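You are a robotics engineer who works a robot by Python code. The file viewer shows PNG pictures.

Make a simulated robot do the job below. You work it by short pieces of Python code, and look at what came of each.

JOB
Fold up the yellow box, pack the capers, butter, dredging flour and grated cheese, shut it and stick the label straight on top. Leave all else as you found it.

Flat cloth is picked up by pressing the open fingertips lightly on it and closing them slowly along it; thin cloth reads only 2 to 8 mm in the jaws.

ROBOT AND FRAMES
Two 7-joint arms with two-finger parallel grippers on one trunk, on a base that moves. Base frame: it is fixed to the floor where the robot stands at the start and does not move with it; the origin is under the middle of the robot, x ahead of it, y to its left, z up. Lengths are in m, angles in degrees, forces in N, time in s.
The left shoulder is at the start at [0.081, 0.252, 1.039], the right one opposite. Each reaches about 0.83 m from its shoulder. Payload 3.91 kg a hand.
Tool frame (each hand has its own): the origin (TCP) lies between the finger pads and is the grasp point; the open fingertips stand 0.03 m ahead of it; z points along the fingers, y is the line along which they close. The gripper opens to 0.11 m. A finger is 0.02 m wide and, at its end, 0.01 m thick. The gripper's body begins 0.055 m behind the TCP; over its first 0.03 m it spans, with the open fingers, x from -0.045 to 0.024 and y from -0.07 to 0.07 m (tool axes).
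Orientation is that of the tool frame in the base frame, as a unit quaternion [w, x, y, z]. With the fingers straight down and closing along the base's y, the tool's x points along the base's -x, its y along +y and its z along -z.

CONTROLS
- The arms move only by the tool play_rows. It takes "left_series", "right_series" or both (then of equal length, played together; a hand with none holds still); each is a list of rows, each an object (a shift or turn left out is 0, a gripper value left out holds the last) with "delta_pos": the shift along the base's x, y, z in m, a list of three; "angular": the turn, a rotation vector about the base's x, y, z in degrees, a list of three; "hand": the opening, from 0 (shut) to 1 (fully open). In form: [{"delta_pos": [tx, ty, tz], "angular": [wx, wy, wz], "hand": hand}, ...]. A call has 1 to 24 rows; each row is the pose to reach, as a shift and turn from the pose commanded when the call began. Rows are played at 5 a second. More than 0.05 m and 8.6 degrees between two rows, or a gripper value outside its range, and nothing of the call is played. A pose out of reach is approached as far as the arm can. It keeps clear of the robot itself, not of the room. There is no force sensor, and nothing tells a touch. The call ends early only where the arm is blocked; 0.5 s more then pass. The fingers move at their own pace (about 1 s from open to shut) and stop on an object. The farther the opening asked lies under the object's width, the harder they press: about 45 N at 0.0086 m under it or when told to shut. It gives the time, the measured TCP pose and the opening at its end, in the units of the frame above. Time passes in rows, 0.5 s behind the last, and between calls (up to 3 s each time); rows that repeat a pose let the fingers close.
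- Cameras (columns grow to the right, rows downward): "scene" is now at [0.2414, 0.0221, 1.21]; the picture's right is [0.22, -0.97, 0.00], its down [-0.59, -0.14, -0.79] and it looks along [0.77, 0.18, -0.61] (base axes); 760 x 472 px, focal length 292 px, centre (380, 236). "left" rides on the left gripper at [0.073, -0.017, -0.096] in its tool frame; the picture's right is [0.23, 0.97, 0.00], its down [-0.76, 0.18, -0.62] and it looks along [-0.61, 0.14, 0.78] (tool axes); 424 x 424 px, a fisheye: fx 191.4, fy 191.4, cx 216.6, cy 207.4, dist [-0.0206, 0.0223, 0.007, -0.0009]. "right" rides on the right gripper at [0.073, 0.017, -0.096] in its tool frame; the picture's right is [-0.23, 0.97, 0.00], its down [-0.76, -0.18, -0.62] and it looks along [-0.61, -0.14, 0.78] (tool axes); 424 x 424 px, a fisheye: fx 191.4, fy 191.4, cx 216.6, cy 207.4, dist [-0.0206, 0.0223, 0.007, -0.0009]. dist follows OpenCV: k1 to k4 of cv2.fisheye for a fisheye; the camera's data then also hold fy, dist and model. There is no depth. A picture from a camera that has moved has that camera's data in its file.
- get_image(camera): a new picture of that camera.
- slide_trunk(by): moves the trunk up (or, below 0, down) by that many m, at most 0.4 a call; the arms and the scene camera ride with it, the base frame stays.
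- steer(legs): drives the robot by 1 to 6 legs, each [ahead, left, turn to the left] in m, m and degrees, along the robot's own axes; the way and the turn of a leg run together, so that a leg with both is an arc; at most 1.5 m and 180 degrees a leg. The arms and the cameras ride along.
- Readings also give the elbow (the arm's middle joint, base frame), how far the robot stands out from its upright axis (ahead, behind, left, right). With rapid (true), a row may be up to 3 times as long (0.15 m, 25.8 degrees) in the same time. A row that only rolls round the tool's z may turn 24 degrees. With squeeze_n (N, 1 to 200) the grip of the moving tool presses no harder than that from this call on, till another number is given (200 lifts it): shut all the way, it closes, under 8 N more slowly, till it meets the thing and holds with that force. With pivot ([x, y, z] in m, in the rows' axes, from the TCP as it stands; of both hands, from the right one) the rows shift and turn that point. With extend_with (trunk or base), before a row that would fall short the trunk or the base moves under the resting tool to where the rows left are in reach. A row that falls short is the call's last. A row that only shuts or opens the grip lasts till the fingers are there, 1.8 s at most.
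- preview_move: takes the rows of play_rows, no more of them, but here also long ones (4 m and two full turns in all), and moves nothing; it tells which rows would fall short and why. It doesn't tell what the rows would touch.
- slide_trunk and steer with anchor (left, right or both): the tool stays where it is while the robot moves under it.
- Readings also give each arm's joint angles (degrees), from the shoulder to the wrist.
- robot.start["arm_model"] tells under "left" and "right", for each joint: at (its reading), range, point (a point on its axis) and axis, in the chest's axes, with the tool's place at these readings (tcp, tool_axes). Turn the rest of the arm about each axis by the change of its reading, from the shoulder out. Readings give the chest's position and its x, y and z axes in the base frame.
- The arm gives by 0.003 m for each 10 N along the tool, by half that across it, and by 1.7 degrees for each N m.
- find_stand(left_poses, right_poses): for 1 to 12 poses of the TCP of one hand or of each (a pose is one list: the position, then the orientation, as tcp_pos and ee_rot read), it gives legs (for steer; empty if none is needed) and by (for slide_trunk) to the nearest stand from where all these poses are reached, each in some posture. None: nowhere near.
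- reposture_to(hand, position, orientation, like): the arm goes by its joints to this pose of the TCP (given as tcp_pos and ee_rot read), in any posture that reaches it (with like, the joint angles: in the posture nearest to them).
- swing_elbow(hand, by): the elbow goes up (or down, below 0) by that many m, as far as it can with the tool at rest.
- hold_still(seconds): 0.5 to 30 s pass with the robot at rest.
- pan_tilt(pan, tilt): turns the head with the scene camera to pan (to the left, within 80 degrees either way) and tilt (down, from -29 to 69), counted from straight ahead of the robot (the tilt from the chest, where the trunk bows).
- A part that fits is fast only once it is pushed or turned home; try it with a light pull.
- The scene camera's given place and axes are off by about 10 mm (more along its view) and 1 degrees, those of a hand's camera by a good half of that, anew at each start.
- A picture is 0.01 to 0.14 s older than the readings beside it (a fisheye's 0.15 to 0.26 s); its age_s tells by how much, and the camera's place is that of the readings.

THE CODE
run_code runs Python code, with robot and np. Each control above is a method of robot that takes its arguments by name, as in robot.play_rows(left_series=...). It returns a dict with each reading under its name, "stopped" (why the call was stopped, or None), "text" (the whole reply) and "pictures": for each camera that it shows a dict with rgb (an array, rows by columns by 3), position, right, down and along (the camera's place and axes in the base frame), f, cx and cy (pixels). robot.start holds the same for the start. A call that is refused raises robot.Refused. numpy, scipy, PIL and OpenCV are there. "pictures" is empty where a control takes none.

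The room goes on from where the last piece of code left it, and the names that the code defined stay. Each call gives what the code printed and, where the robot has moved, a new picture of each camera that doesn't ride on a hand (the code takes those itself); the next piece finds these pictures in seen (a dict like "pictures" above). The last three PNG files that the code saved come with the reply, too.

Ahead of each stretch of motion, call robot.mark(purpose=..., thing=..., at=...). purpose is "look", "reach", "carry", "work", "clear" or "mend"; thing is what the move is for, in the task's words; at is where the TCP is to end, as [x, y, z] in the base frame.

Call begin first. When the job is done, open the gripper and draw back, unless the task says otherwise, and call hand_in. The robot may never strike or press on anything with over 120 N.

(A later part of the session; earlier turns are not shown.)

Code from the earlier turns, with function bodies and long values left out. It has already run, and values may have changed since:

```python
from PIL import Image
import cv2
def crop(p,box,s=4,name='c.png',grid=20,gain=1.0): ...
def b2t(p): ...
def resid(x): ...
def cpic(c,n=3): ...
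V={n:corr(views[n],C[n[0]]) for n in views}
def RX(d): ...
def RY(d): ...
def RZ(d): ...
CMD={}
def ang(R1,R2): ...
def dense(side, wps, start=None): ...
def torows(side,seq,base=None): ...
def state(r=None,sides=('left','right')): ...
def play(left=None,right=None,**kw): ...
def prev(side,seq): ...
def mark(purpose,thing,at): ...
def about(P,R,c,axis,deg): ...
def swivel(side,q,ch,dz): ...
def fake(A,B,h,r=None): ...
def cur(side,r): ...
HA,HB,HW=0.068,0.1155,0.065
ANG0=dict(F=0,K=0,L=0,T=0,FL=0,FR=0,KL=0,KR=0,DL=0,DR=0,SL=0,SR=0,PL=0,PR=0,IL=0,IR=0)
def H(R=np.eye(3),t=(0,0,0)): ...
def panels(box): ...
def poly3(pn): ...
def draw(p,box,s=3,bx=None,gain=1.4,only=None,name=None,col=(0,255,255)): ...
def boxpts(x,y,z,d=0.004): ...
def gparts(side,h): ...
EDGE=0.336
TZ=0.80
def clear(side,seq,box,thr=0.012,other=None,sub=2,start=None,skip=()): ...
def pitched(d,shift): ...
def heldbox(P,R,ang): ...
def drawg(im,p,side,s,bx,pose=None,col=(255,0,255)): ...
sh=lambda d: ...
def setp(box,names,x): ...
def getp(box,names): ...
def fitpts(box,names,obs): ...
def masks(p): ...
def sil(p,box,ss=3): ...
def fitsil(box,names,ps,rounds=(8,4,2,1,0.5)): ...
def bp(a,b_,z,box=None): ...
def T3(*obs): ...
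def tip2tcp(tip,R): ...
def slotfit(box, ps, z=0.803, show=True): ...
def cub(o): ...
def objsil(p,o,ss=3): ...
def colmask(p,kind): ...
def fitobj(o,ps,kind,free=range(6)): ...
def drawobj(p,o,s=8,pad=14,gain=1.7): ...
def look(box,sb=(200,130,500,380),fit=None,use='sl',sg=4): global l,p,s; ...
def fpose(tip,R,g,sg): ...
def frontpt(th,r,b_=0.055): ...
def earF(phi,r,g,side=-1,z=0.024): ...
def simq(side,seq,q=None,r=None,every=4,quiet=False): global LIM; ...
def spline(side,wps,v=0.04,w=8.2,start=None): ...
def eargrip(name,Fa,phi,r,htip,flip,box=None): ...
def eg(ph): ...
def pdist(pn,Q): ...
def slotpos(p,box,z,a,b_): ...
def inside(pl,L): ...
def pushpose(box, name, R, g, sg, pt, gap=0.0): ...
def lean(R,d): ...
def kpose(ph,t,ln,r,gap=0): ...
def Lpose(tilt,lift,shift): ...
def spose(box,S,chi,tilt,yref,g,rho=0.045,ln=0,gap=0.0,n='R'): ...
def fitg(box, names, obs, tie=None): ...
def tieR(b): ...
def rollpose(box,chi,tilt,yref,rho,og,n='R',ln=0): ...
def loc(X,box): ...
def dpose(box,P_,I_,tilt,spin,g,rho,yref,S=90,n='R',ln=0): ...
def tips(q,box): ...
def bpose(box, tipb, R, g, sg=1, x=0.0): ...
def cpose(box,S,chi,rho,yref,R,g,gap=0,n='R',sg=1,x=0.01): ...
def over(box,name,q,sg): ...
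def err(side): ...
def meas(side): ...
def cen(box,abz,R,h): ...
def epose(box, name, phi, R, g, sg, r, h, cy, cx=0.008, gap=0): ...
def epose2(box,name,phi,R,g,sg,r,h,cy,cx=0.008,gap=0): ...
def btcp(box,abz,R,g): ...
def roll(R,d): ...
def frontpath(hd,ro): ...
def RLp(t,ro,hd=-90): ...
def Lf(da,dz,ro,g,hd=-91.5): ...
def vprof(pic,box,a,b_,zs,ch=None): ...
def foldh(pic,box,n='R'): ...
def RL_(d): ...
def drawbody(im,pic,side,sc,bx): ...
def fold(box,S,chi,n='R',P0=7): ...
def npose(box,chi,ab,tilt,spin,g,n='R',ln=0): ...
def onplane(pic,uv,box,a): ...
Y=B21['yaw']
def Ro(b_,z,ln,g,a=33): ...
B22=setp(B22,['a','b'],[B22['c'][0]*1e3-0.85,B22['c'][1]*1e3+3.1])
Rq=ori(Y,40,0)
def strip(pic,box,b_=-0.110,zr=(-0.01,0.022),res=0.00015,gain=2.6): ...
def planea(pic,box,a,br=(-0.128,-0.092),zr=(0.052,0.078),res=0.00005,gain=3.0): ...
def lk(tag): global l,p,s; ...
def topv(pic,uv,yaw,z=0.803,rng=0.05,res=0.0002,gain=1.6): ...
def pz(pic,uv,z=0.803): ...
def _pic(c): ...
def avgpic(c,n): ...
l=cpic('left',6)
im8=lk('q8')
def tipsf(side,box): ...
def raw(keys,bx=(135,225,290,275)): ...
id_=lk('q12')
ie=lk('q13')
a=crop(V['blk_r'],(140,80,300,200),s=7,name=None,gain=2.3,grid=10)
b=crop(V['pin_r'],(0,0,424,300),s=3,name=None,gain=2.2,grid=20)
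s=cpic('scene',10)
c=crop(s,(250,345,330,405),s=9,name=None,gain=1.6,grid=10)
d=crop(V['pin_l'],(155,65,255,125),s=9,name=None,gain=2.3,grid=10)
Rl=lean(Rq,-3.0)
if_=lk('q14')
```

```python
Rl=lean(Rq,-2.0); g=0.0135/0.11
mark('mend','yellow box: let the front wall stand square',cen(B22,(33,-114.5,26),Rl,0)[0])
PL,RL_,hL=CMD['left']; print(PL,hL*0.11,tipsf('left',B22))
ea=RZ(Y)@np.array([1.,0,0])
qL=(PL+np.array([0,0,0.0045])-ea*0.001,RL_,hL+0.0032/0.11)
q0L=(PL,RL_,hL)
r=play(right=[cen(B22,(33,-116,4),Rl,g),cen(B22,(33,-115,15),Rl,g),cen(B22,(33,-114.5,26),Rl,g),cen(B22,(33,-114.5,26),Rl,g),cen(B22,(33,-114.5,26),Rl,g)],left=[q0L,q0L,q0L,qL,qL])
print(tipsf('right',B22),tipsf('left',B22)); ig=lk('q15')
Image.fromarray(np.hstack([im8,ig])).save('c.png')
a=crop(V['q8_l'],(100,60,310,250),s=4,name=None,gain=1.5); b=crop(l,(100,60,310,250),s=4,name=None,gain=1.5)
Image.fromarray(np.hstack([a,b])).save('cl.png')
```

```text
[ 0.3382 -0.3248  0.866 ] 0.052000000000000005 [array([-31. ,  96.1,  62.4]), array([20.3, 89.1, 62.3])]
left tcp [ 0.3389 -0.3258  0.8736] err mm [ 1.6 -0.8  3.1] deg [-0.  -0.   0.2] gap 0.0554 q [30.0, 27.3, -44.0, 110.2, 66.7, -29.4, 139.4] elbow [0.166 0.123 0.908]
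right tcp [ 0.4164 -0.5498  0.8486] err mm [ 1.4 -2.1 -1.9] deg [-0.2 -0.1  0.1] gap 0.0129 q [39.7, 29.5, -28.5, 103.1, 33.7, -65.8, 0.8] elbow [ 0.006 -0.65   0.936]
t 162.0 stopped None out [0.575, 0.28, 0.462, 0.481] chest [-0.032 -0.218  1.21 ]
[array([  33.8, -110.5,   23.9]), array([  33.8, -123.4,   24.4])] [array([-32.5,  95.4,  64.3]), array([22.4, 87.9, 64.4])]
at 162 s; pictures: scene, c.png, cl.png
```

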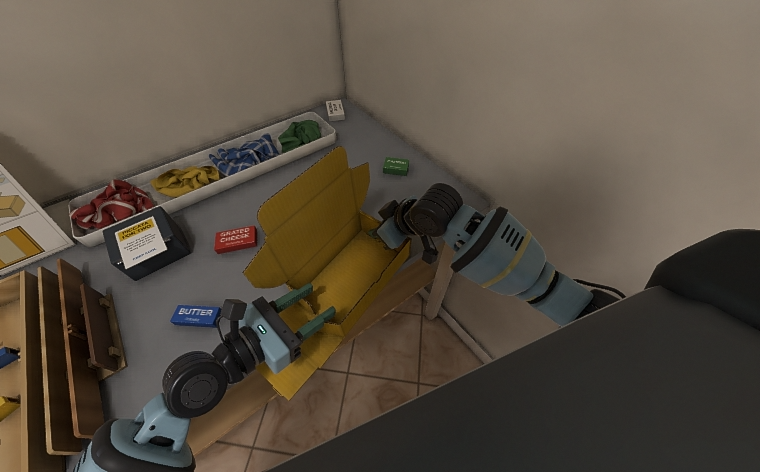

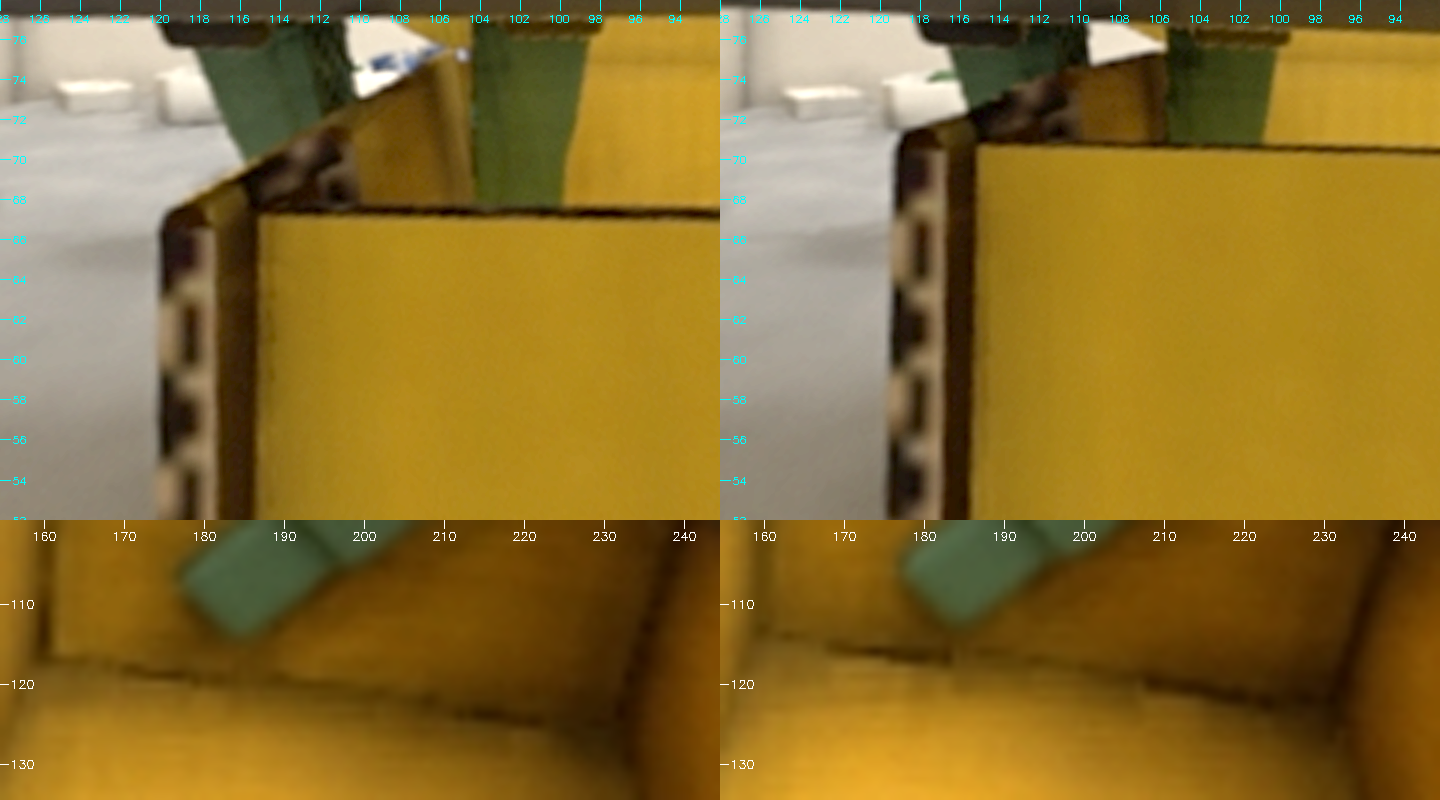

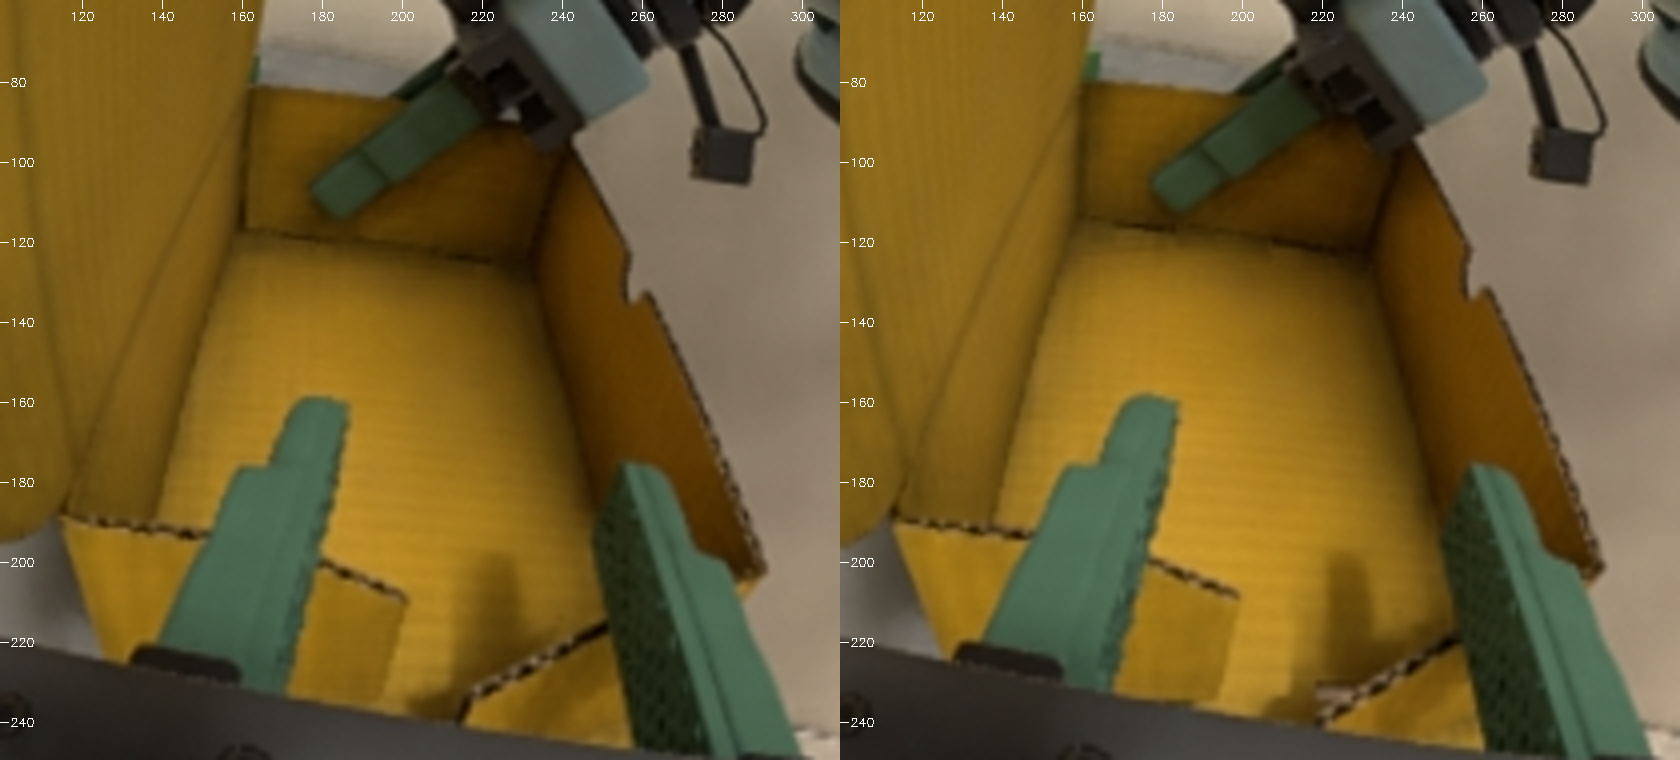

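```python
r=play(right=[cen(B22,(33,-113,26),Rl,0.018/0.11)]*2)
state(sides=('left',)); print(tipsf('right',B22),tipsf('left',B22)); ih=lk('q16')
Image.fromarray(np.hstack([ig,ih])).save('c.png')
a=crop(V['q8_l'],(100,60,310,250),s=4,name=None,gain=1.5); b=crop(l,(100,60,310,250),s=4,name=None,gain=1.5)
Image.fromarray(np.hstack([a,b])).save('cl.png')
```

```text
right tcp [ 0.4162 -0.5481  0.8499] err mm [ 1.6 -1.9 -0.6] deg [-0.1 -0.2  0.2] gap 0.0184 q [39.7, 29.3, -28.6, 103.3, 33.5, -65.8, 1.0] elbow [ 0.003 -0.649  0.934]
t 162.5 stopped None out [0.576, 0.28, 0.462, 0.48] chest [-0.032 -0.218  1.21 ]
left tcp [ 0.3388 -0.326   0.8735] err mm [ 1.5 -1.   3. ] deg [-0.  -0.   0.2] gap 0.0555 q [29.9, 27.3, -44.0, 110.2, 66.7, -29.4, 139.4] elbow [0.166 0.123 0.908]
t 162.5 stopped None out [0.576, 0.28, 0.462, 0.48] chest [-0.032 -0.218  1.21 ]
[array([  34.1, -106.1,   25.1]), array([  34.1, -124.5,   25.9])] [array([-32.7,  95.2,  64.2]), array([22.3, 87.8, 64.3])]
at 163 s; pictures: scene, c.png, cl.png
```

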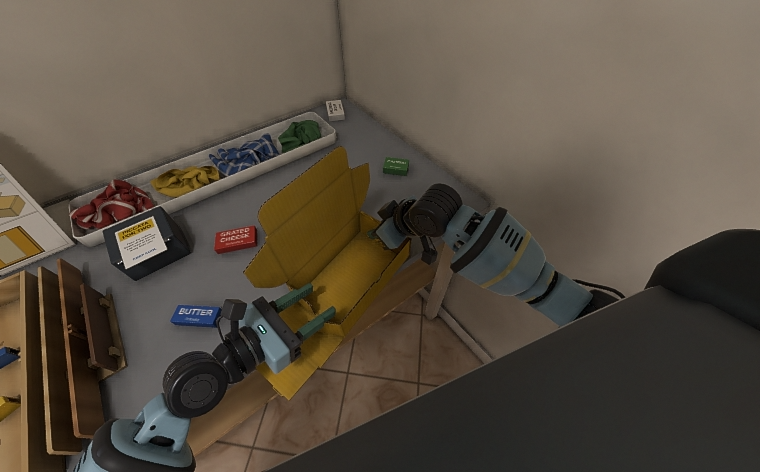

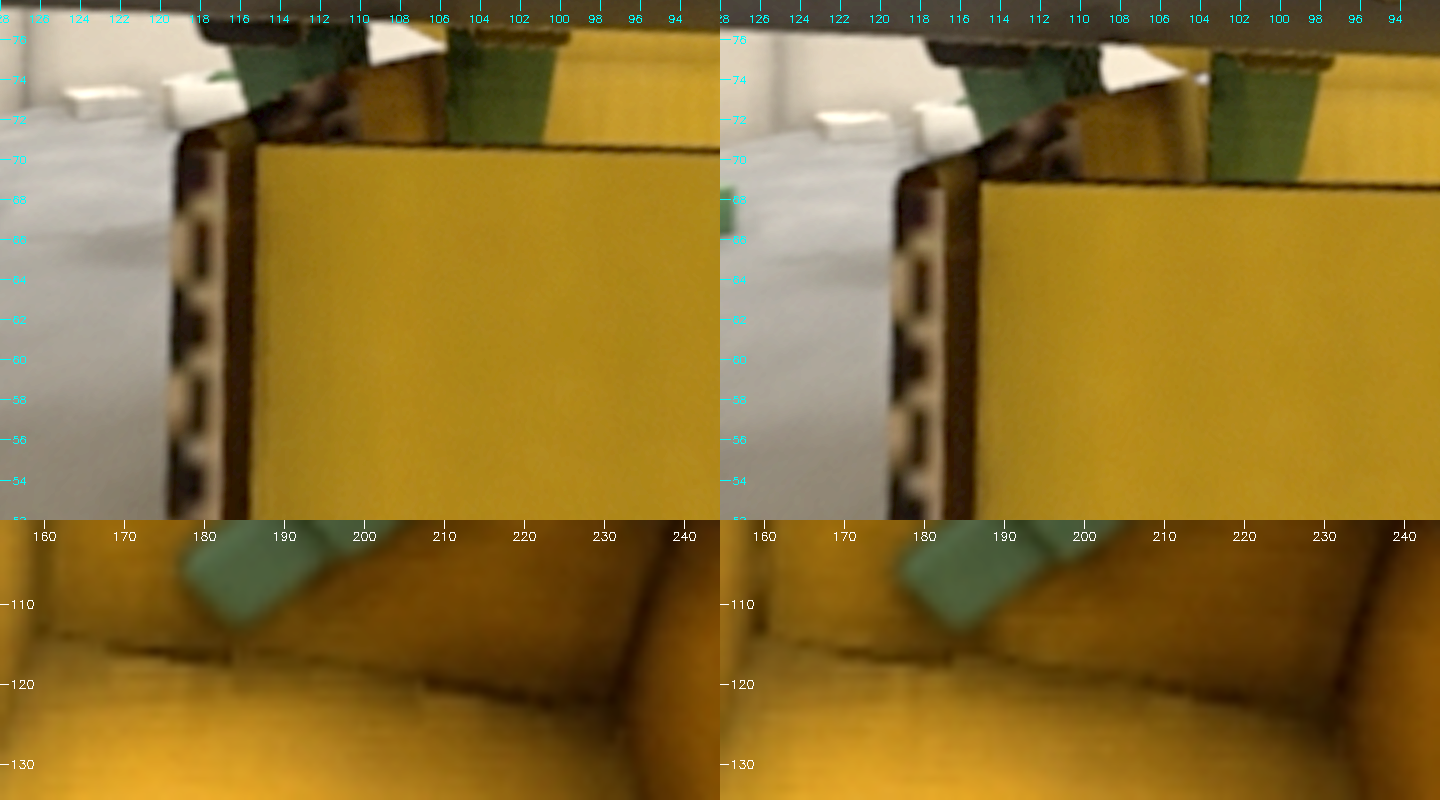

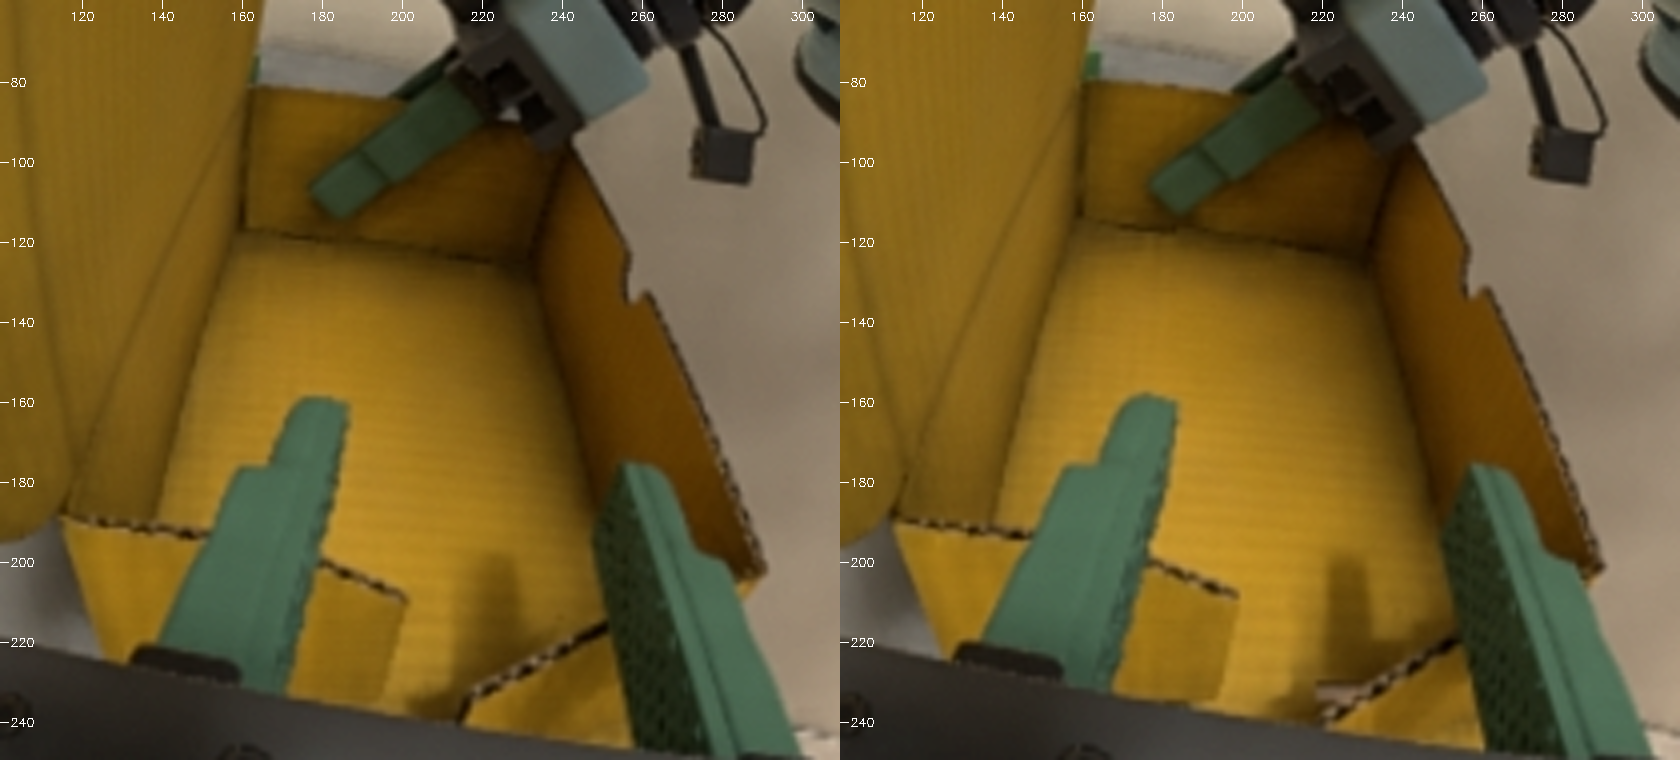

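```python
Image.fromarray(crop(V['pin_r'],(45,140,115,200),s=14,name=None,gain=3.0,grid=10)).save('cr.png')
ims=[]
for k in ('q6','q9','q13','q0','q5','q8','q16'):
    pp=V[k+'_r']; print(k,np.round(loc(b2t(pp['position']),B22)*1e3,1))
    ims.append(planea(pp,B22,-0.068,br=(-0.1195,-0.1065),zr=(0.054,0.076),res=0.00005,gain=3.0))
Image.fromarray(np.hstack(ims)).save('c.png')
```

```text
q6 [ -91.8 -104.8   65.9]
q9 [ -91.7 -102.6   65.8]
q13 [ -91.6 -102.8   66. ]
q0 [ -93.3 -102.6   68.2]
q5 [ -92.2 -102.3   76.4]
q8 [ -92.9 -104.1   76.5]
q16 [ -91.4 -103.    74.8]
at 163 s; pictures: cr.png, c.png
```

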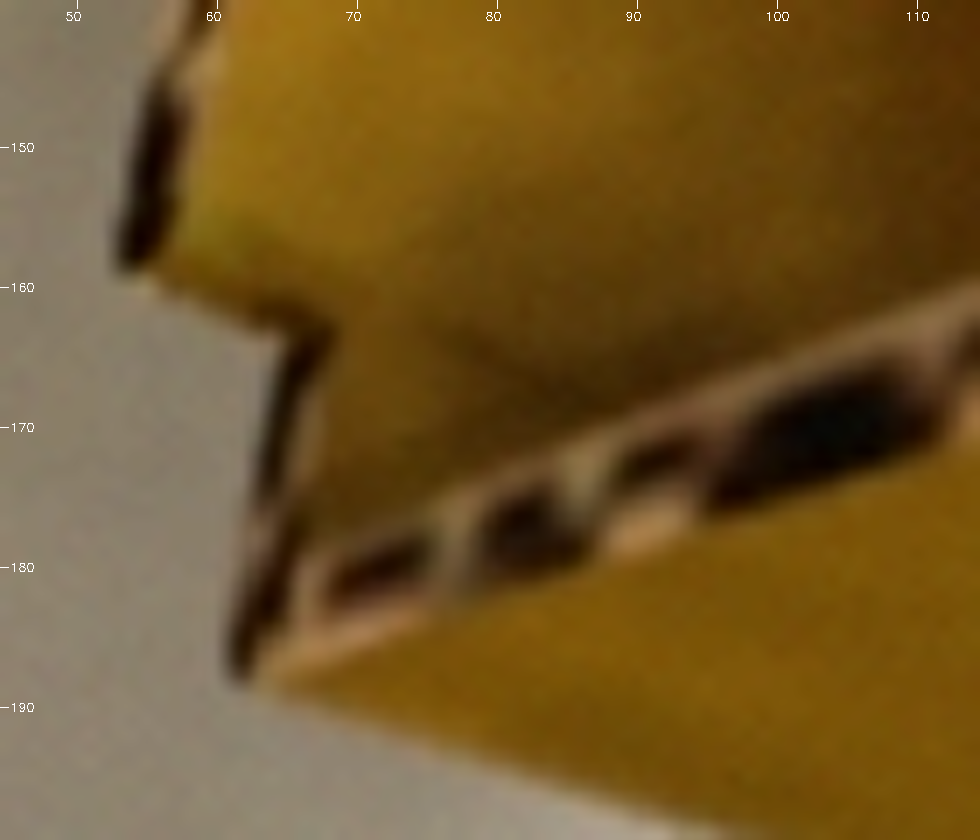

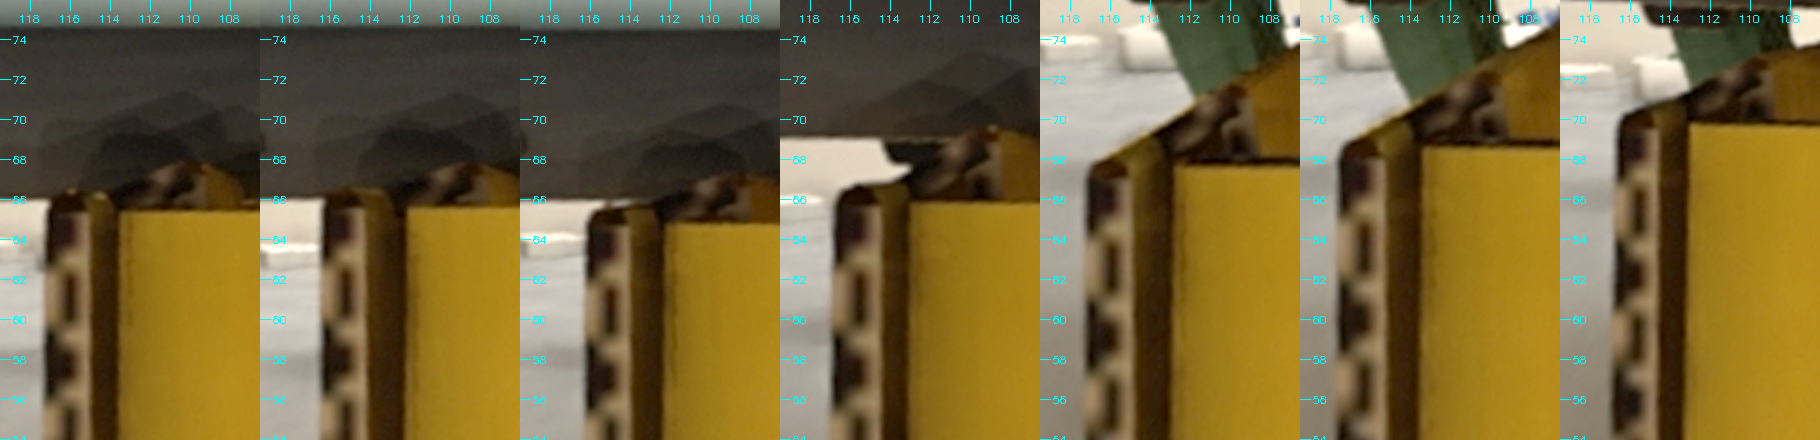

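```python
from scipy.ndimage import map_coordinates, grey_closing, gaussian_filter1d
def darkprof(pp,x0=160,x1=232):
    g=(pp['rgb'][...,0].astype(float)/255)**1.0
    sub=g[108:132,x0:x1]; sub=cv2.resize(sub,None,fx=1,fy=4,interpolation=cv2.INTER_CUBIC)
    bg=grey_closing(sub,size=(17,1)); d=(bg-sub)/bg
    out=[];pos=[]
    for j in range(sub.shape[1]):
        yc=int(((116.0+ (j+x0-160)*0.125)-108)*4); lo,hi=max(yc-16,0),min(yc+20,sub.shape[0])
        seg=d[lo:hi,j]; i=seg.argmax(); out.append(seg[max(i-7,0):i+8].sum()/4); pos.append((lo+i)/4+108)
    return np.array(out),np.array(pos)
np.set_printoptions(linewidth=250)
print('x   ',' '.join('%3d'%x for x in range(164,190,1)),'|',' '.join('%3d'%x for x in range(204,228,1)))
for k in ('pin','q5','q8','q9','q11','q12','q3','q4','q13','q16','q15','q14','q6','q7','q0','q1'):
    o,ps=darkprof(V[k+'_l']); print('%-4s'%k,' '.join('%3d'%(v*100) for v in o[4:30]),'|',' '.join('%3d'%(v*100) for v in o[44:68]))
```

```text
x    164 165 166 167 168 169 170 171 172 173 174 175 176 177 178 179 180 181 182 183 184 185 186 187 188 189 | 204 205 206 207 208 209 210 211 212 213 214 215 216 217 218 219 220 221 222 223 224 225 226 227
pin   25  29  24  34  37  51  63  56  44  27  43  34  34  24  27  22  19  19  23  20  13  16  11   9  29  27 |  29  22  29  28  26  35  37  47  35  52  62  70  64  66  86  81  83  98  98 105  98  96  80  81
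q5    31  35  31  18  20  36  52  55  55  60  61  55  56  68  55  55  41  18  10  11  28  25  28  39  40  47 |  36  33  26  29  44  39  40  64  60  51  47  54  60  61  58  62  54  34  28  35  51  54  40  48
q8    31  31  26  32  42  40  50  52  48  33  27  30  34  30  20  25  11  16  23  18   4   0   0   1  15  34 |  32  34  40  47  60  49  34  35  56  44  73  68  71  61  48  43  31  41  36  23  29  29  25  13
q9    16  24  16  13  11  14  31  35  42  53  56  48  45  34  19  21  23  30  39  35  33  21  16   7   2  10 |  34  38  38  49  44  36  31  49  52  56  53  53  67  56  51  46  53  63  50  34  33  46  27  29
q11   21  29  26  25  29  26  39  46  47  45  41  36  36  29  31  14  35  45  54  52  32  31  19   6   7   6 |  34  35  37  42  60  53  44  37  43  51  42  48  58  56  56  52  53  53  39  31  21  16  13   8
q12   20  25  30  20  13  21  38  48  51  50  45  41  30  35  23  15  23  40  43  35  37  28  22   6  10  26 |  31  35  35  36  50  45  42  46  51  45  40  48  49  64  67  41  40  42  25  33  30  49  29  10
q3    15  15  24  34  24  35  43  43  43  48  50  46  40  20  35  27  22  12  18  22  23  20  14   6   8   9 |  32  27  25  31  44  50  58  64  63  63  43  46  50  59  66  58  64  47  44  33  34  35  22  26
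q4    14  21  20  28  37  57  43  36  42  50  59  61  45  14  10  27  12  30  50  54  41  36  38   8  12  17 |  19  22  28  34  43  51  44  46  40  60  66  61  45  40  37  54  59  56  38  38  28  31  41  32
q13    7  25  30  38  60  64  60  52  48  36  41  37  33  33  17  16  11  14  17  26  45  40  44  30  16  17 |  37  30  30  36  51  52  47  46  45  48  63  66  66  64  64  55  54  54  61  47  31  28  17  27
q16   26  32  33  25  34  31  49  58  53  56  43  37  37  38  35  26  22  12   6  17   4   1   1   2   4  11 |  41  38  34  51  61  45  40  54  56  40  50  48  59  69  74  75  67  52  37  40  31  45  36  26
q15   19  24  22  18  30  43  47  43  34  42  51  47  58  56  47  46  38  21  17  19   0   0   2   8  19  18 |  40  43  45  49  72  74  66  66  64  68  61  72  72  64  67  83  78  52  70  75  47  41  30  50
q14    9  15  20  29  21  39  49  58  54  56  50  56  48  22  19  18  26  46  50  63  49  34  43  48  57  49 |  35  43  39  35  56  68  75  66  65  68  66  67  74  80  77  69  80  72  72  65  46  37  30  17
q6    17  16  29  25  16  51  50  49  52  55  56  49  55  50  34  30  23  36  58  66  49  29  34  36  42  38 |  40  38  32  39  49  56  56  52  68  64  76  81  84  80  85  65  54  60  52  42  17  16  12   8
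q7     9  12  18  34  23  37  55  62  59  55  59  51  34  41  27  10  24  51  60  65  49  35  33  39  43  44 |  48  41  40  41  56  74  69  63  71  70  70  75  80  77  77  81  63  59  57  46  11  15  26  23
q0    46  47  45  34  39  73  75  90  92  90  85  63  59  71  74  53  44  28  25   8  17  35  38  29  17   0 |  52  48  51  52  56  86  99 109 118  95  85  84  87  91  84  90  77  61  58  51  39  30  16  28
q1    38  55  49  44  42  69  71  78  92  85  83  70  59  74  83  73  67  52  23  26  39  31  10   9   9  15 |  44  49  57  56  62  75  79  87  91  94  85  80  94 101  99 113  82  69  59  44  37  27  32  28
at 163 s; pictures: none, as the robot has not moved
```

```python
g=0.016/0.11
mark('work','yellow box: press the right inner wall out against the ears and its top down',cen(B22,(33,-123,0),lean(Rq,-8),0)[0])
seq=[cen(B22,(33,-116.5,23),lean(Rq,-5),g),cen(B22,(33,-117,15),lean(Rq,-5.5),g),cen(B22,(33,-117.5,7),lean(Rq,-6),g),cen(B22,(33,-118,1),lean(Rq,-6),g),cen(B22,(33,-120.5,0),lean(Rq,-7),g),cen(B22,(33,-123,0),lean(Rq,-8),g),cen(B22,(33,-123,0),lean(Rq,-8),g)]
r=play(right=seq)
state(sides=('left',)); print(tipsf('right',B22)); ii=lk('q17')
Image.fromarray(np.hstack([if_,ii])).save('c.png')
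raw(['q6','q13','q14','q17'])
```

```text
right tcp [ 0.416  -0.5496  0.8367] err mm [-0.6  4.  12.4] deg [0.2 0.8 0.4] gap 0.0163 q [39.5, 28.9, -30.7, 102.2, 27.8, -64.9, 0.4] elbow [ 0.002 -0.644  0.932]
t 164.2 stopped None out [0.577, 0.28, 0.463, 0.476] chest [-0.035 -0.217  1.208]
left tcp [ 0.3369 -0.3245  0.8724] err mm [-0.4  0.5  1.9] deg [-0.2  0.1  0.2] gap 0.0557 q [29.9, 27.2, -44.0, 109.9, 66.8, -29.2, 139.3] elbow [0.166 0.123 0.908]
t 164.2 stopped None out [0.577, 0.28, 0.463, 0.476] chest [-0.035 -0.217  1.208]
[array([  33.1, -110.6,   11.1]), array([  33.3, -126.8,   13.3])]
at 164 s; pictures: scene, c.png, cr.png
```

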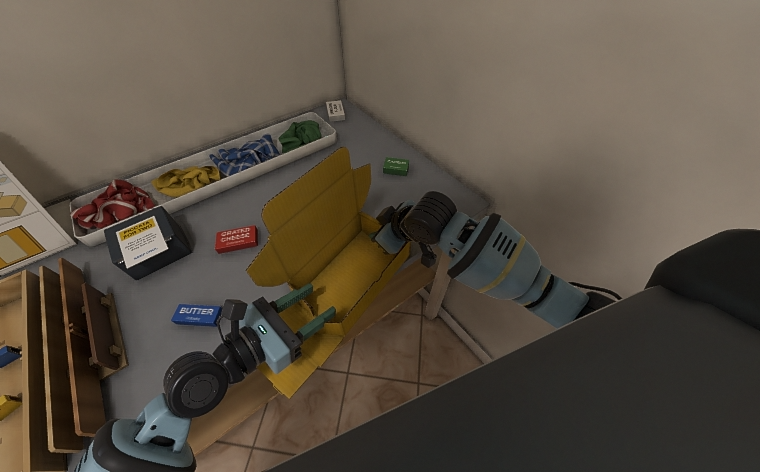

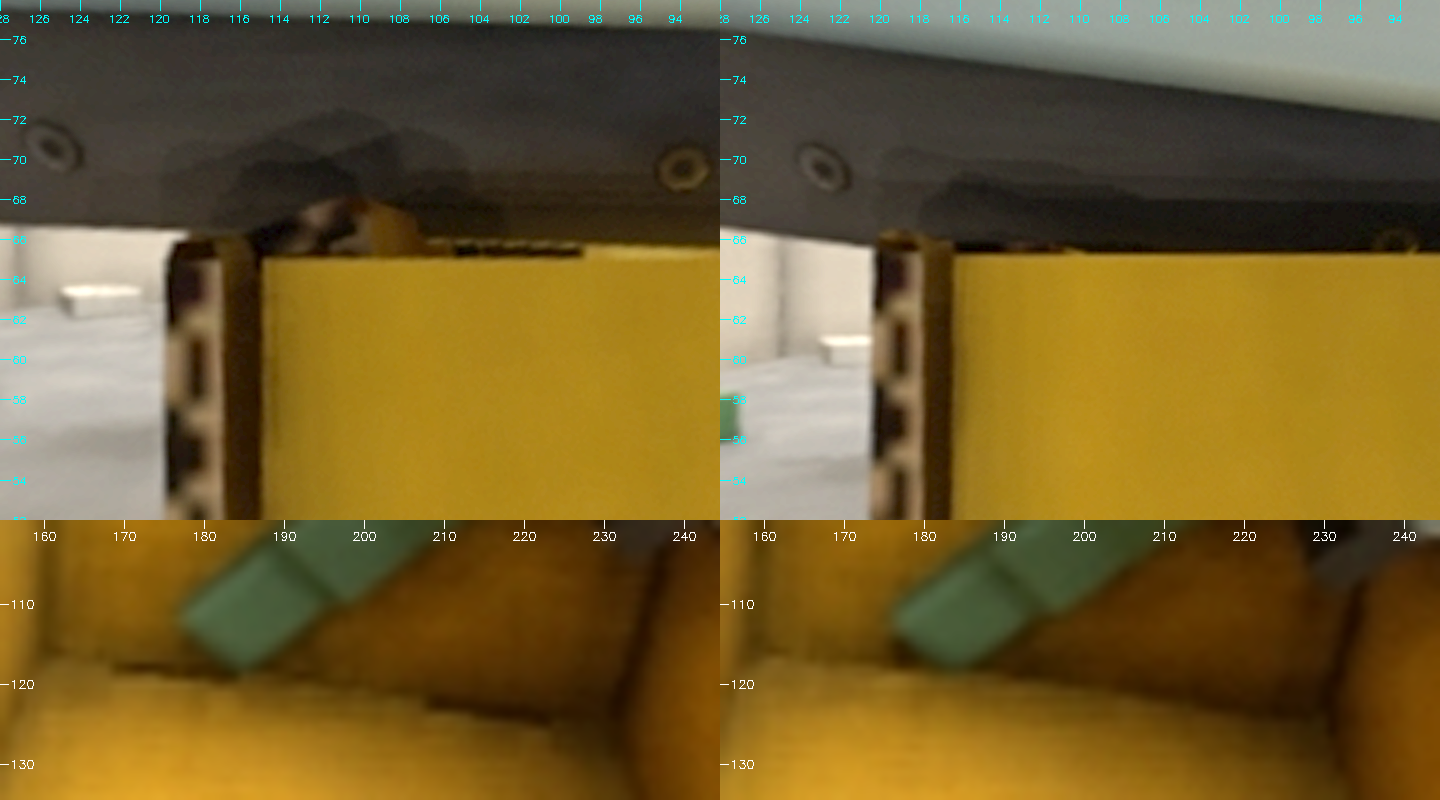

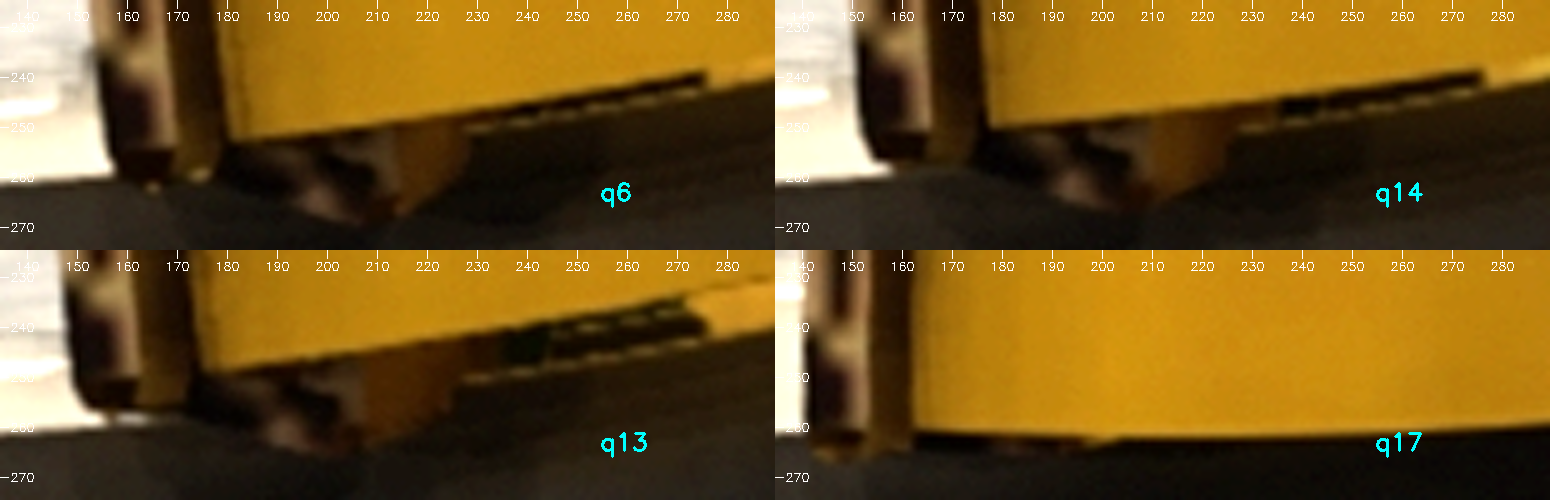

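```python
print(ANG0,HA,HB,HW,EDGE,TZ)
print(np.round(RZ(-Y)@CMD['left'][1],3))
```

```text
{'F': 0, 'K': 0, 'L': 0, 'T': 0, 'FL': 0, 'FR': 0, 'KL': 0, 'KR': 0, 'DL': 0, 'DR': 0, 'SL': 0, 'SR': 0, 'PL': 0, 'PR': 0, 'IL': 0, 'IR': 0} 0.068 0.1155 0.065 0.336 0.8
[[-0.036 -0.99  -0.133]
 [-0.256  0.138 -0.957]
 [ 0.966 -0.    -0.259]]
at 164 s; pictures: none, as the robot has not moved
```

```python
g=0.026/0.11
mark('work','yellow box: check that the right tabs hold',cen(B22,(33,-113,27),Rq,0)[0])
r=play(right=[cen(B22,(33,-118,7),lean(Rq,-6),0.02/0.11),cen(B22,(33,-115,18),lean(Rq,-3),g),cen(B22,(33,-112.7,27),Rq,g)])
state(sides=('left',)); print(tipsf('right',B22)); ij=lk('q18')
Image.fromarray(np.hstack([im8,ij])).save('c.png')
crop(l,(100,60,310,250),s=5,name='cl.png',gain=1.7)
```

```text
right tcp [ 0.4164 -0.5475  0.8495] err mm [ 1.7 -0.8 -2. ] deg [-0.3 -0.  -0. ] gap 0.0255 q [39.9, 29.2, -28.2, 102.6, 35.4, -65.9, 0.9] elbow [ 0.004 -0.647  0.934]
t 165.3 stopped None out [0.578, 0.28, 0.462, 0.48] chest [-0.032 -0.219  1.21 ]
left tcp [ 0.3376 -0.3243  0.8729] err mm [0.3 0.8 2.4] deg [-0.   0.2  0. ] gap 0.0553 q [29.9, 27.3, -44.0, 110.2, 66.8, -29.4, 139.4] elbow [0.166 0.123 0.908]
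t 165.3 stopped None out [0.578, 0.28, 0.462, 0.48] chest [-0.032 -0.219  1.21 ]
[array([  34.4, -101.3,   24.9]), array([  34.4, -126.8,   25.1])]
at 165 s; pictures: scene, c.png, cl.png
```

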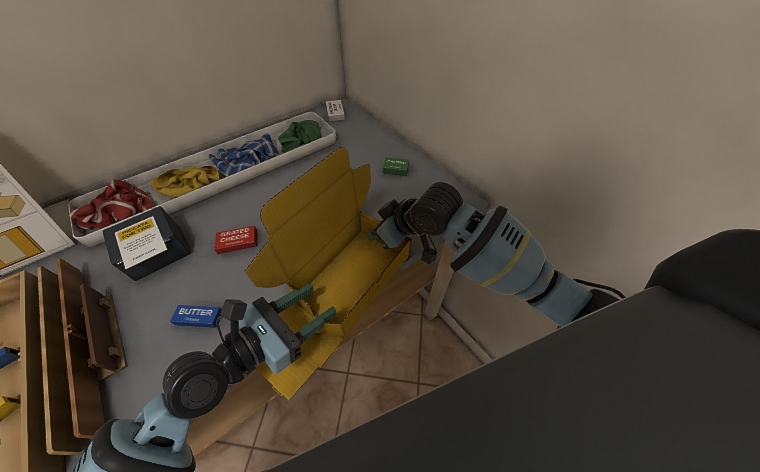

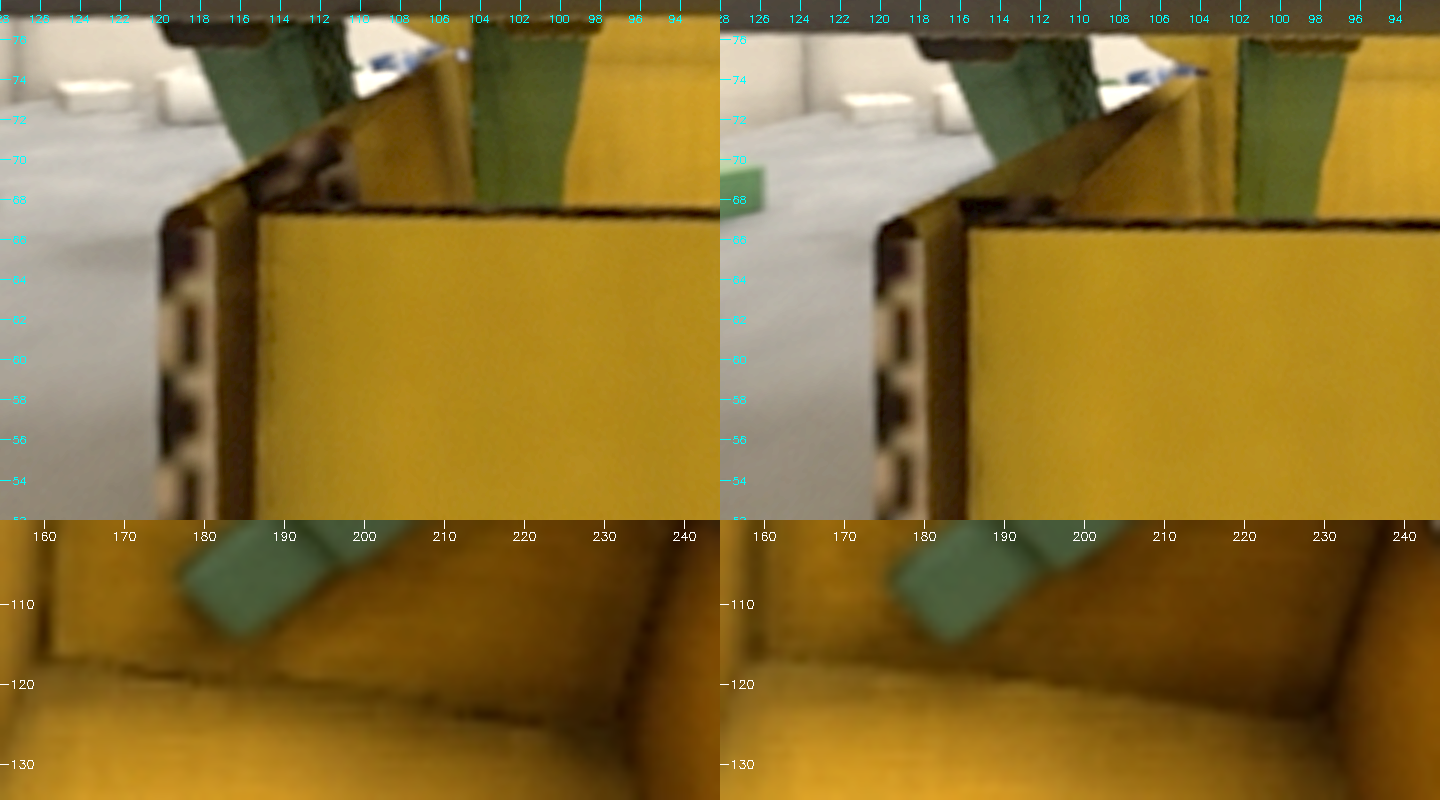

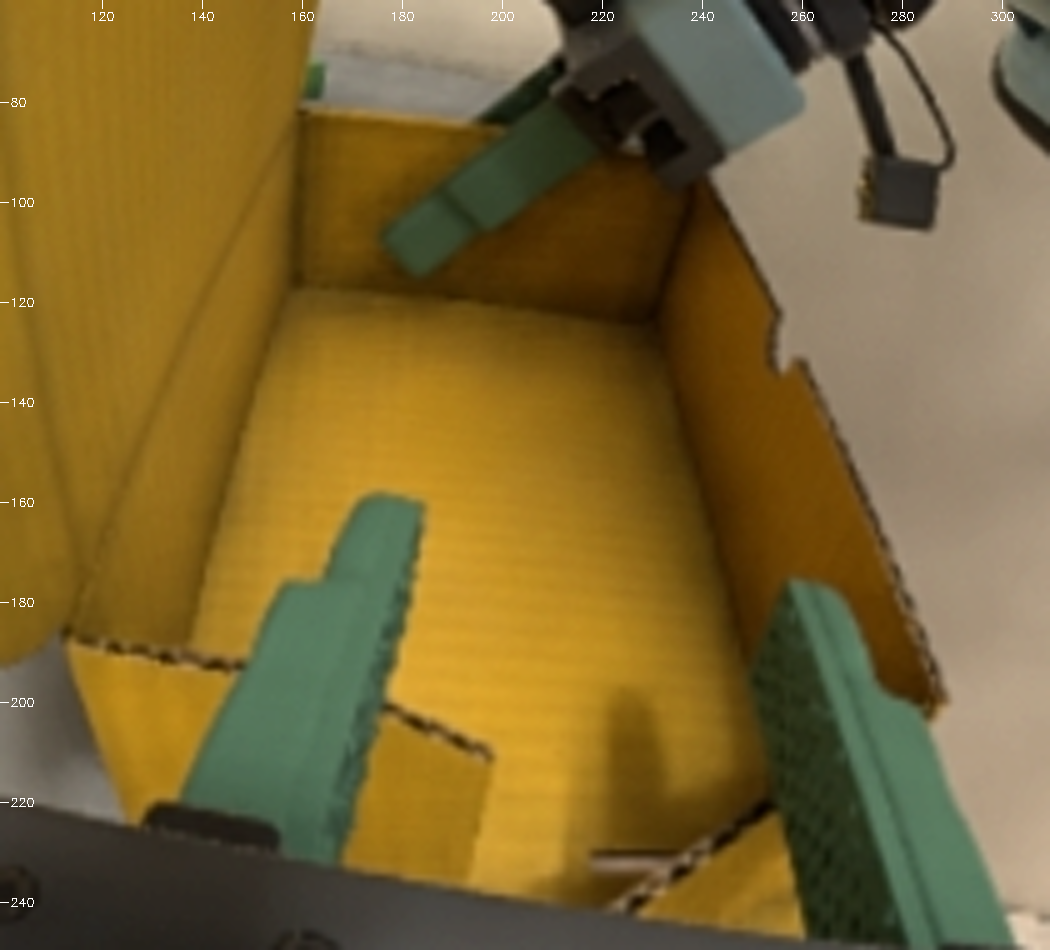

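```python
def bR(box): return RZ(box['yaw'])@RY(box.get('pitch',0))@RX(box.get('roll',0))
def bX(box,abz): return box['c']+bR(box)@(np.array(abz,float)*1e-3)
def bL(box,X): return bR(box).T@(np.array(X)-box['c'])*1e3
def rel(box,q): return (bR(box).T@(q[0]-box['c']),bR(box).T@q[1],q[2])
def put(box,rq,h=None): return (box['c']+bR(box)@rq[0],bR(box)@rq[1],rq[2] if h is None else h)
def tiltbox(box,th):
    piv=bX(box,(0,115.5,-1.3)); b=setp(box,['roll','SL'],[-th,th]); b['c']=piv-bR(b)@np.array([0,0.1155,-0.0013]); return b
B23=setp(B22,['SR','PR','IR','FR','KR','K','F','KL','FL'],[90,90,90,90,90,89,92,88,58]); B23['c']=B22['c']+RZ(Y)@np.array([0,-0.0007,0])
GR=rel(B23,cen(B22,(33,-113.3,27),Rq,0))
def place(box,A,B,yaw): return setp(box,['a','b','yaw'],[A*1e3,B*1e3,yaw])
for yaw in (0,8,15):
    Bw=place(B23,0.425,-0.46,yaw)
    seq=dense('right',[put(Bw,GR)])+[put(tiltbox(Bw,t),GR) for t in np.arange(7,57,7)]
    print('yaw',yaw); simq('right',seq,every=2)
```

```text
yaw 0
1 [ 0.439 -0.573  0.851] [ 41.  24. -26.  99.  23. -69.  14.] elbow [ 0.02 -0.63  0.93] wrist [ 0.32 -0.57  1.  ] 
3 [ 0.439 -0.553  0.905] [ 47.  23. -33. 107.  10. -82.  16.] elbow [ 0.05 -0.62  0.94] wrist [ 0.32 -0.52  1.05] 
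5 [ 0.439 -0.522  0.953] [ 53.  19. -42. 110.  -1. -95.  14.] elbow [ 0.08 -0.61  0.95] wrist [ 0.32 -0.45  1.08] 
7 [ 0.439 -0.48   0.991] [  51.    5.  -40.  109.  -25. -101.   -3.] elbow [ 0.1  -0.53  0.93] wrist [ 0.32 -0.38  1.1 ] 
9 [ 0.439 -0.43   1.018] [  50.   -6.  -44.  104.  -45. -101.  -14.] elbow [ 0.11 -0.47  0.93] wrist [ 0.32 -0.31  1.1 ] 
elbow most right -0.637
yaw 8
1 [ 0.454 -0.57   0.851] [ 45.  25. -27.  95.  31. -66.   4.] elbow [ 0.03 -0.63  0.94] wrist [ 0.33 -0.59  1.  ] 
3 [ 0.452 -0.551  0.905] [ 48.  25. -33. 104.  17. -77.   9.] elbow [ 0.05 -0.63  0.95] wrist [ 0.33 -0.53  1.05] 
5 [ 0.447 -0.519  0.953] [ 54.  22. -41. 110.   4. -89.   9.] elbow [ 0.08 -0.62  0.96] wrist [ 0.32 -0.47  1.08] 
7 [ 0.441 -0.478  0.991] [  59.   17.  -51.  112.   -8. -100.    7.] elbow [ 0.11 -0.6   0.97] wrist [ 0.31 -0.4   1.1 ] 
9 [ 0.434 -0.428  1.018] [  51.    1.  -48.  110.  -35. -100.  -14.] elbow [ 0.11 -0.5   0.93] wrist [ 0.3  -0.33  1.1 ] 
elbow most right -0.641
yaw 15
1 [ 0.467 -0.565  0.851] [ 48.  26. -29.  90.  38. -64.  -4.] elbow [ 0.05 -0.64  0.95] wrist [ 0.35 -0.6   1.  ] 
3 [ 0.462 -0.547  0.905] [ 50.  26. -34. 101.  24. -73.   2.] elbow [ 0.06 -0.64  0.95] wrist [ 0.34 -0.54  1.05] 
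5 [ 0.454 -0.516  0.953] [ 54.  24. -41. 109.  10. -84.   4.] elbow [ 0.08 -0.63  0.96] wrist [ 0.32 -0.48  1.08] 
7 [ 0.443 -0.475  0.991] [ 59.  20. -50. 114.  -4. -94.   3.] elbow [ 0.11 -0.61  0.97] wrist [ 0.3  -0.41  1.1 ] 
9 [ 0.43  -0.427  1.018] [  59.   11.  -57.  114.  -22. -102.   -6.] elbow [ 0.12 -0.57  0.96] wrist [ 0.28 -0.34  1.1 ] 
elbow most right -0.644
at 165 s; pictures: none, as the robot has not moved
```

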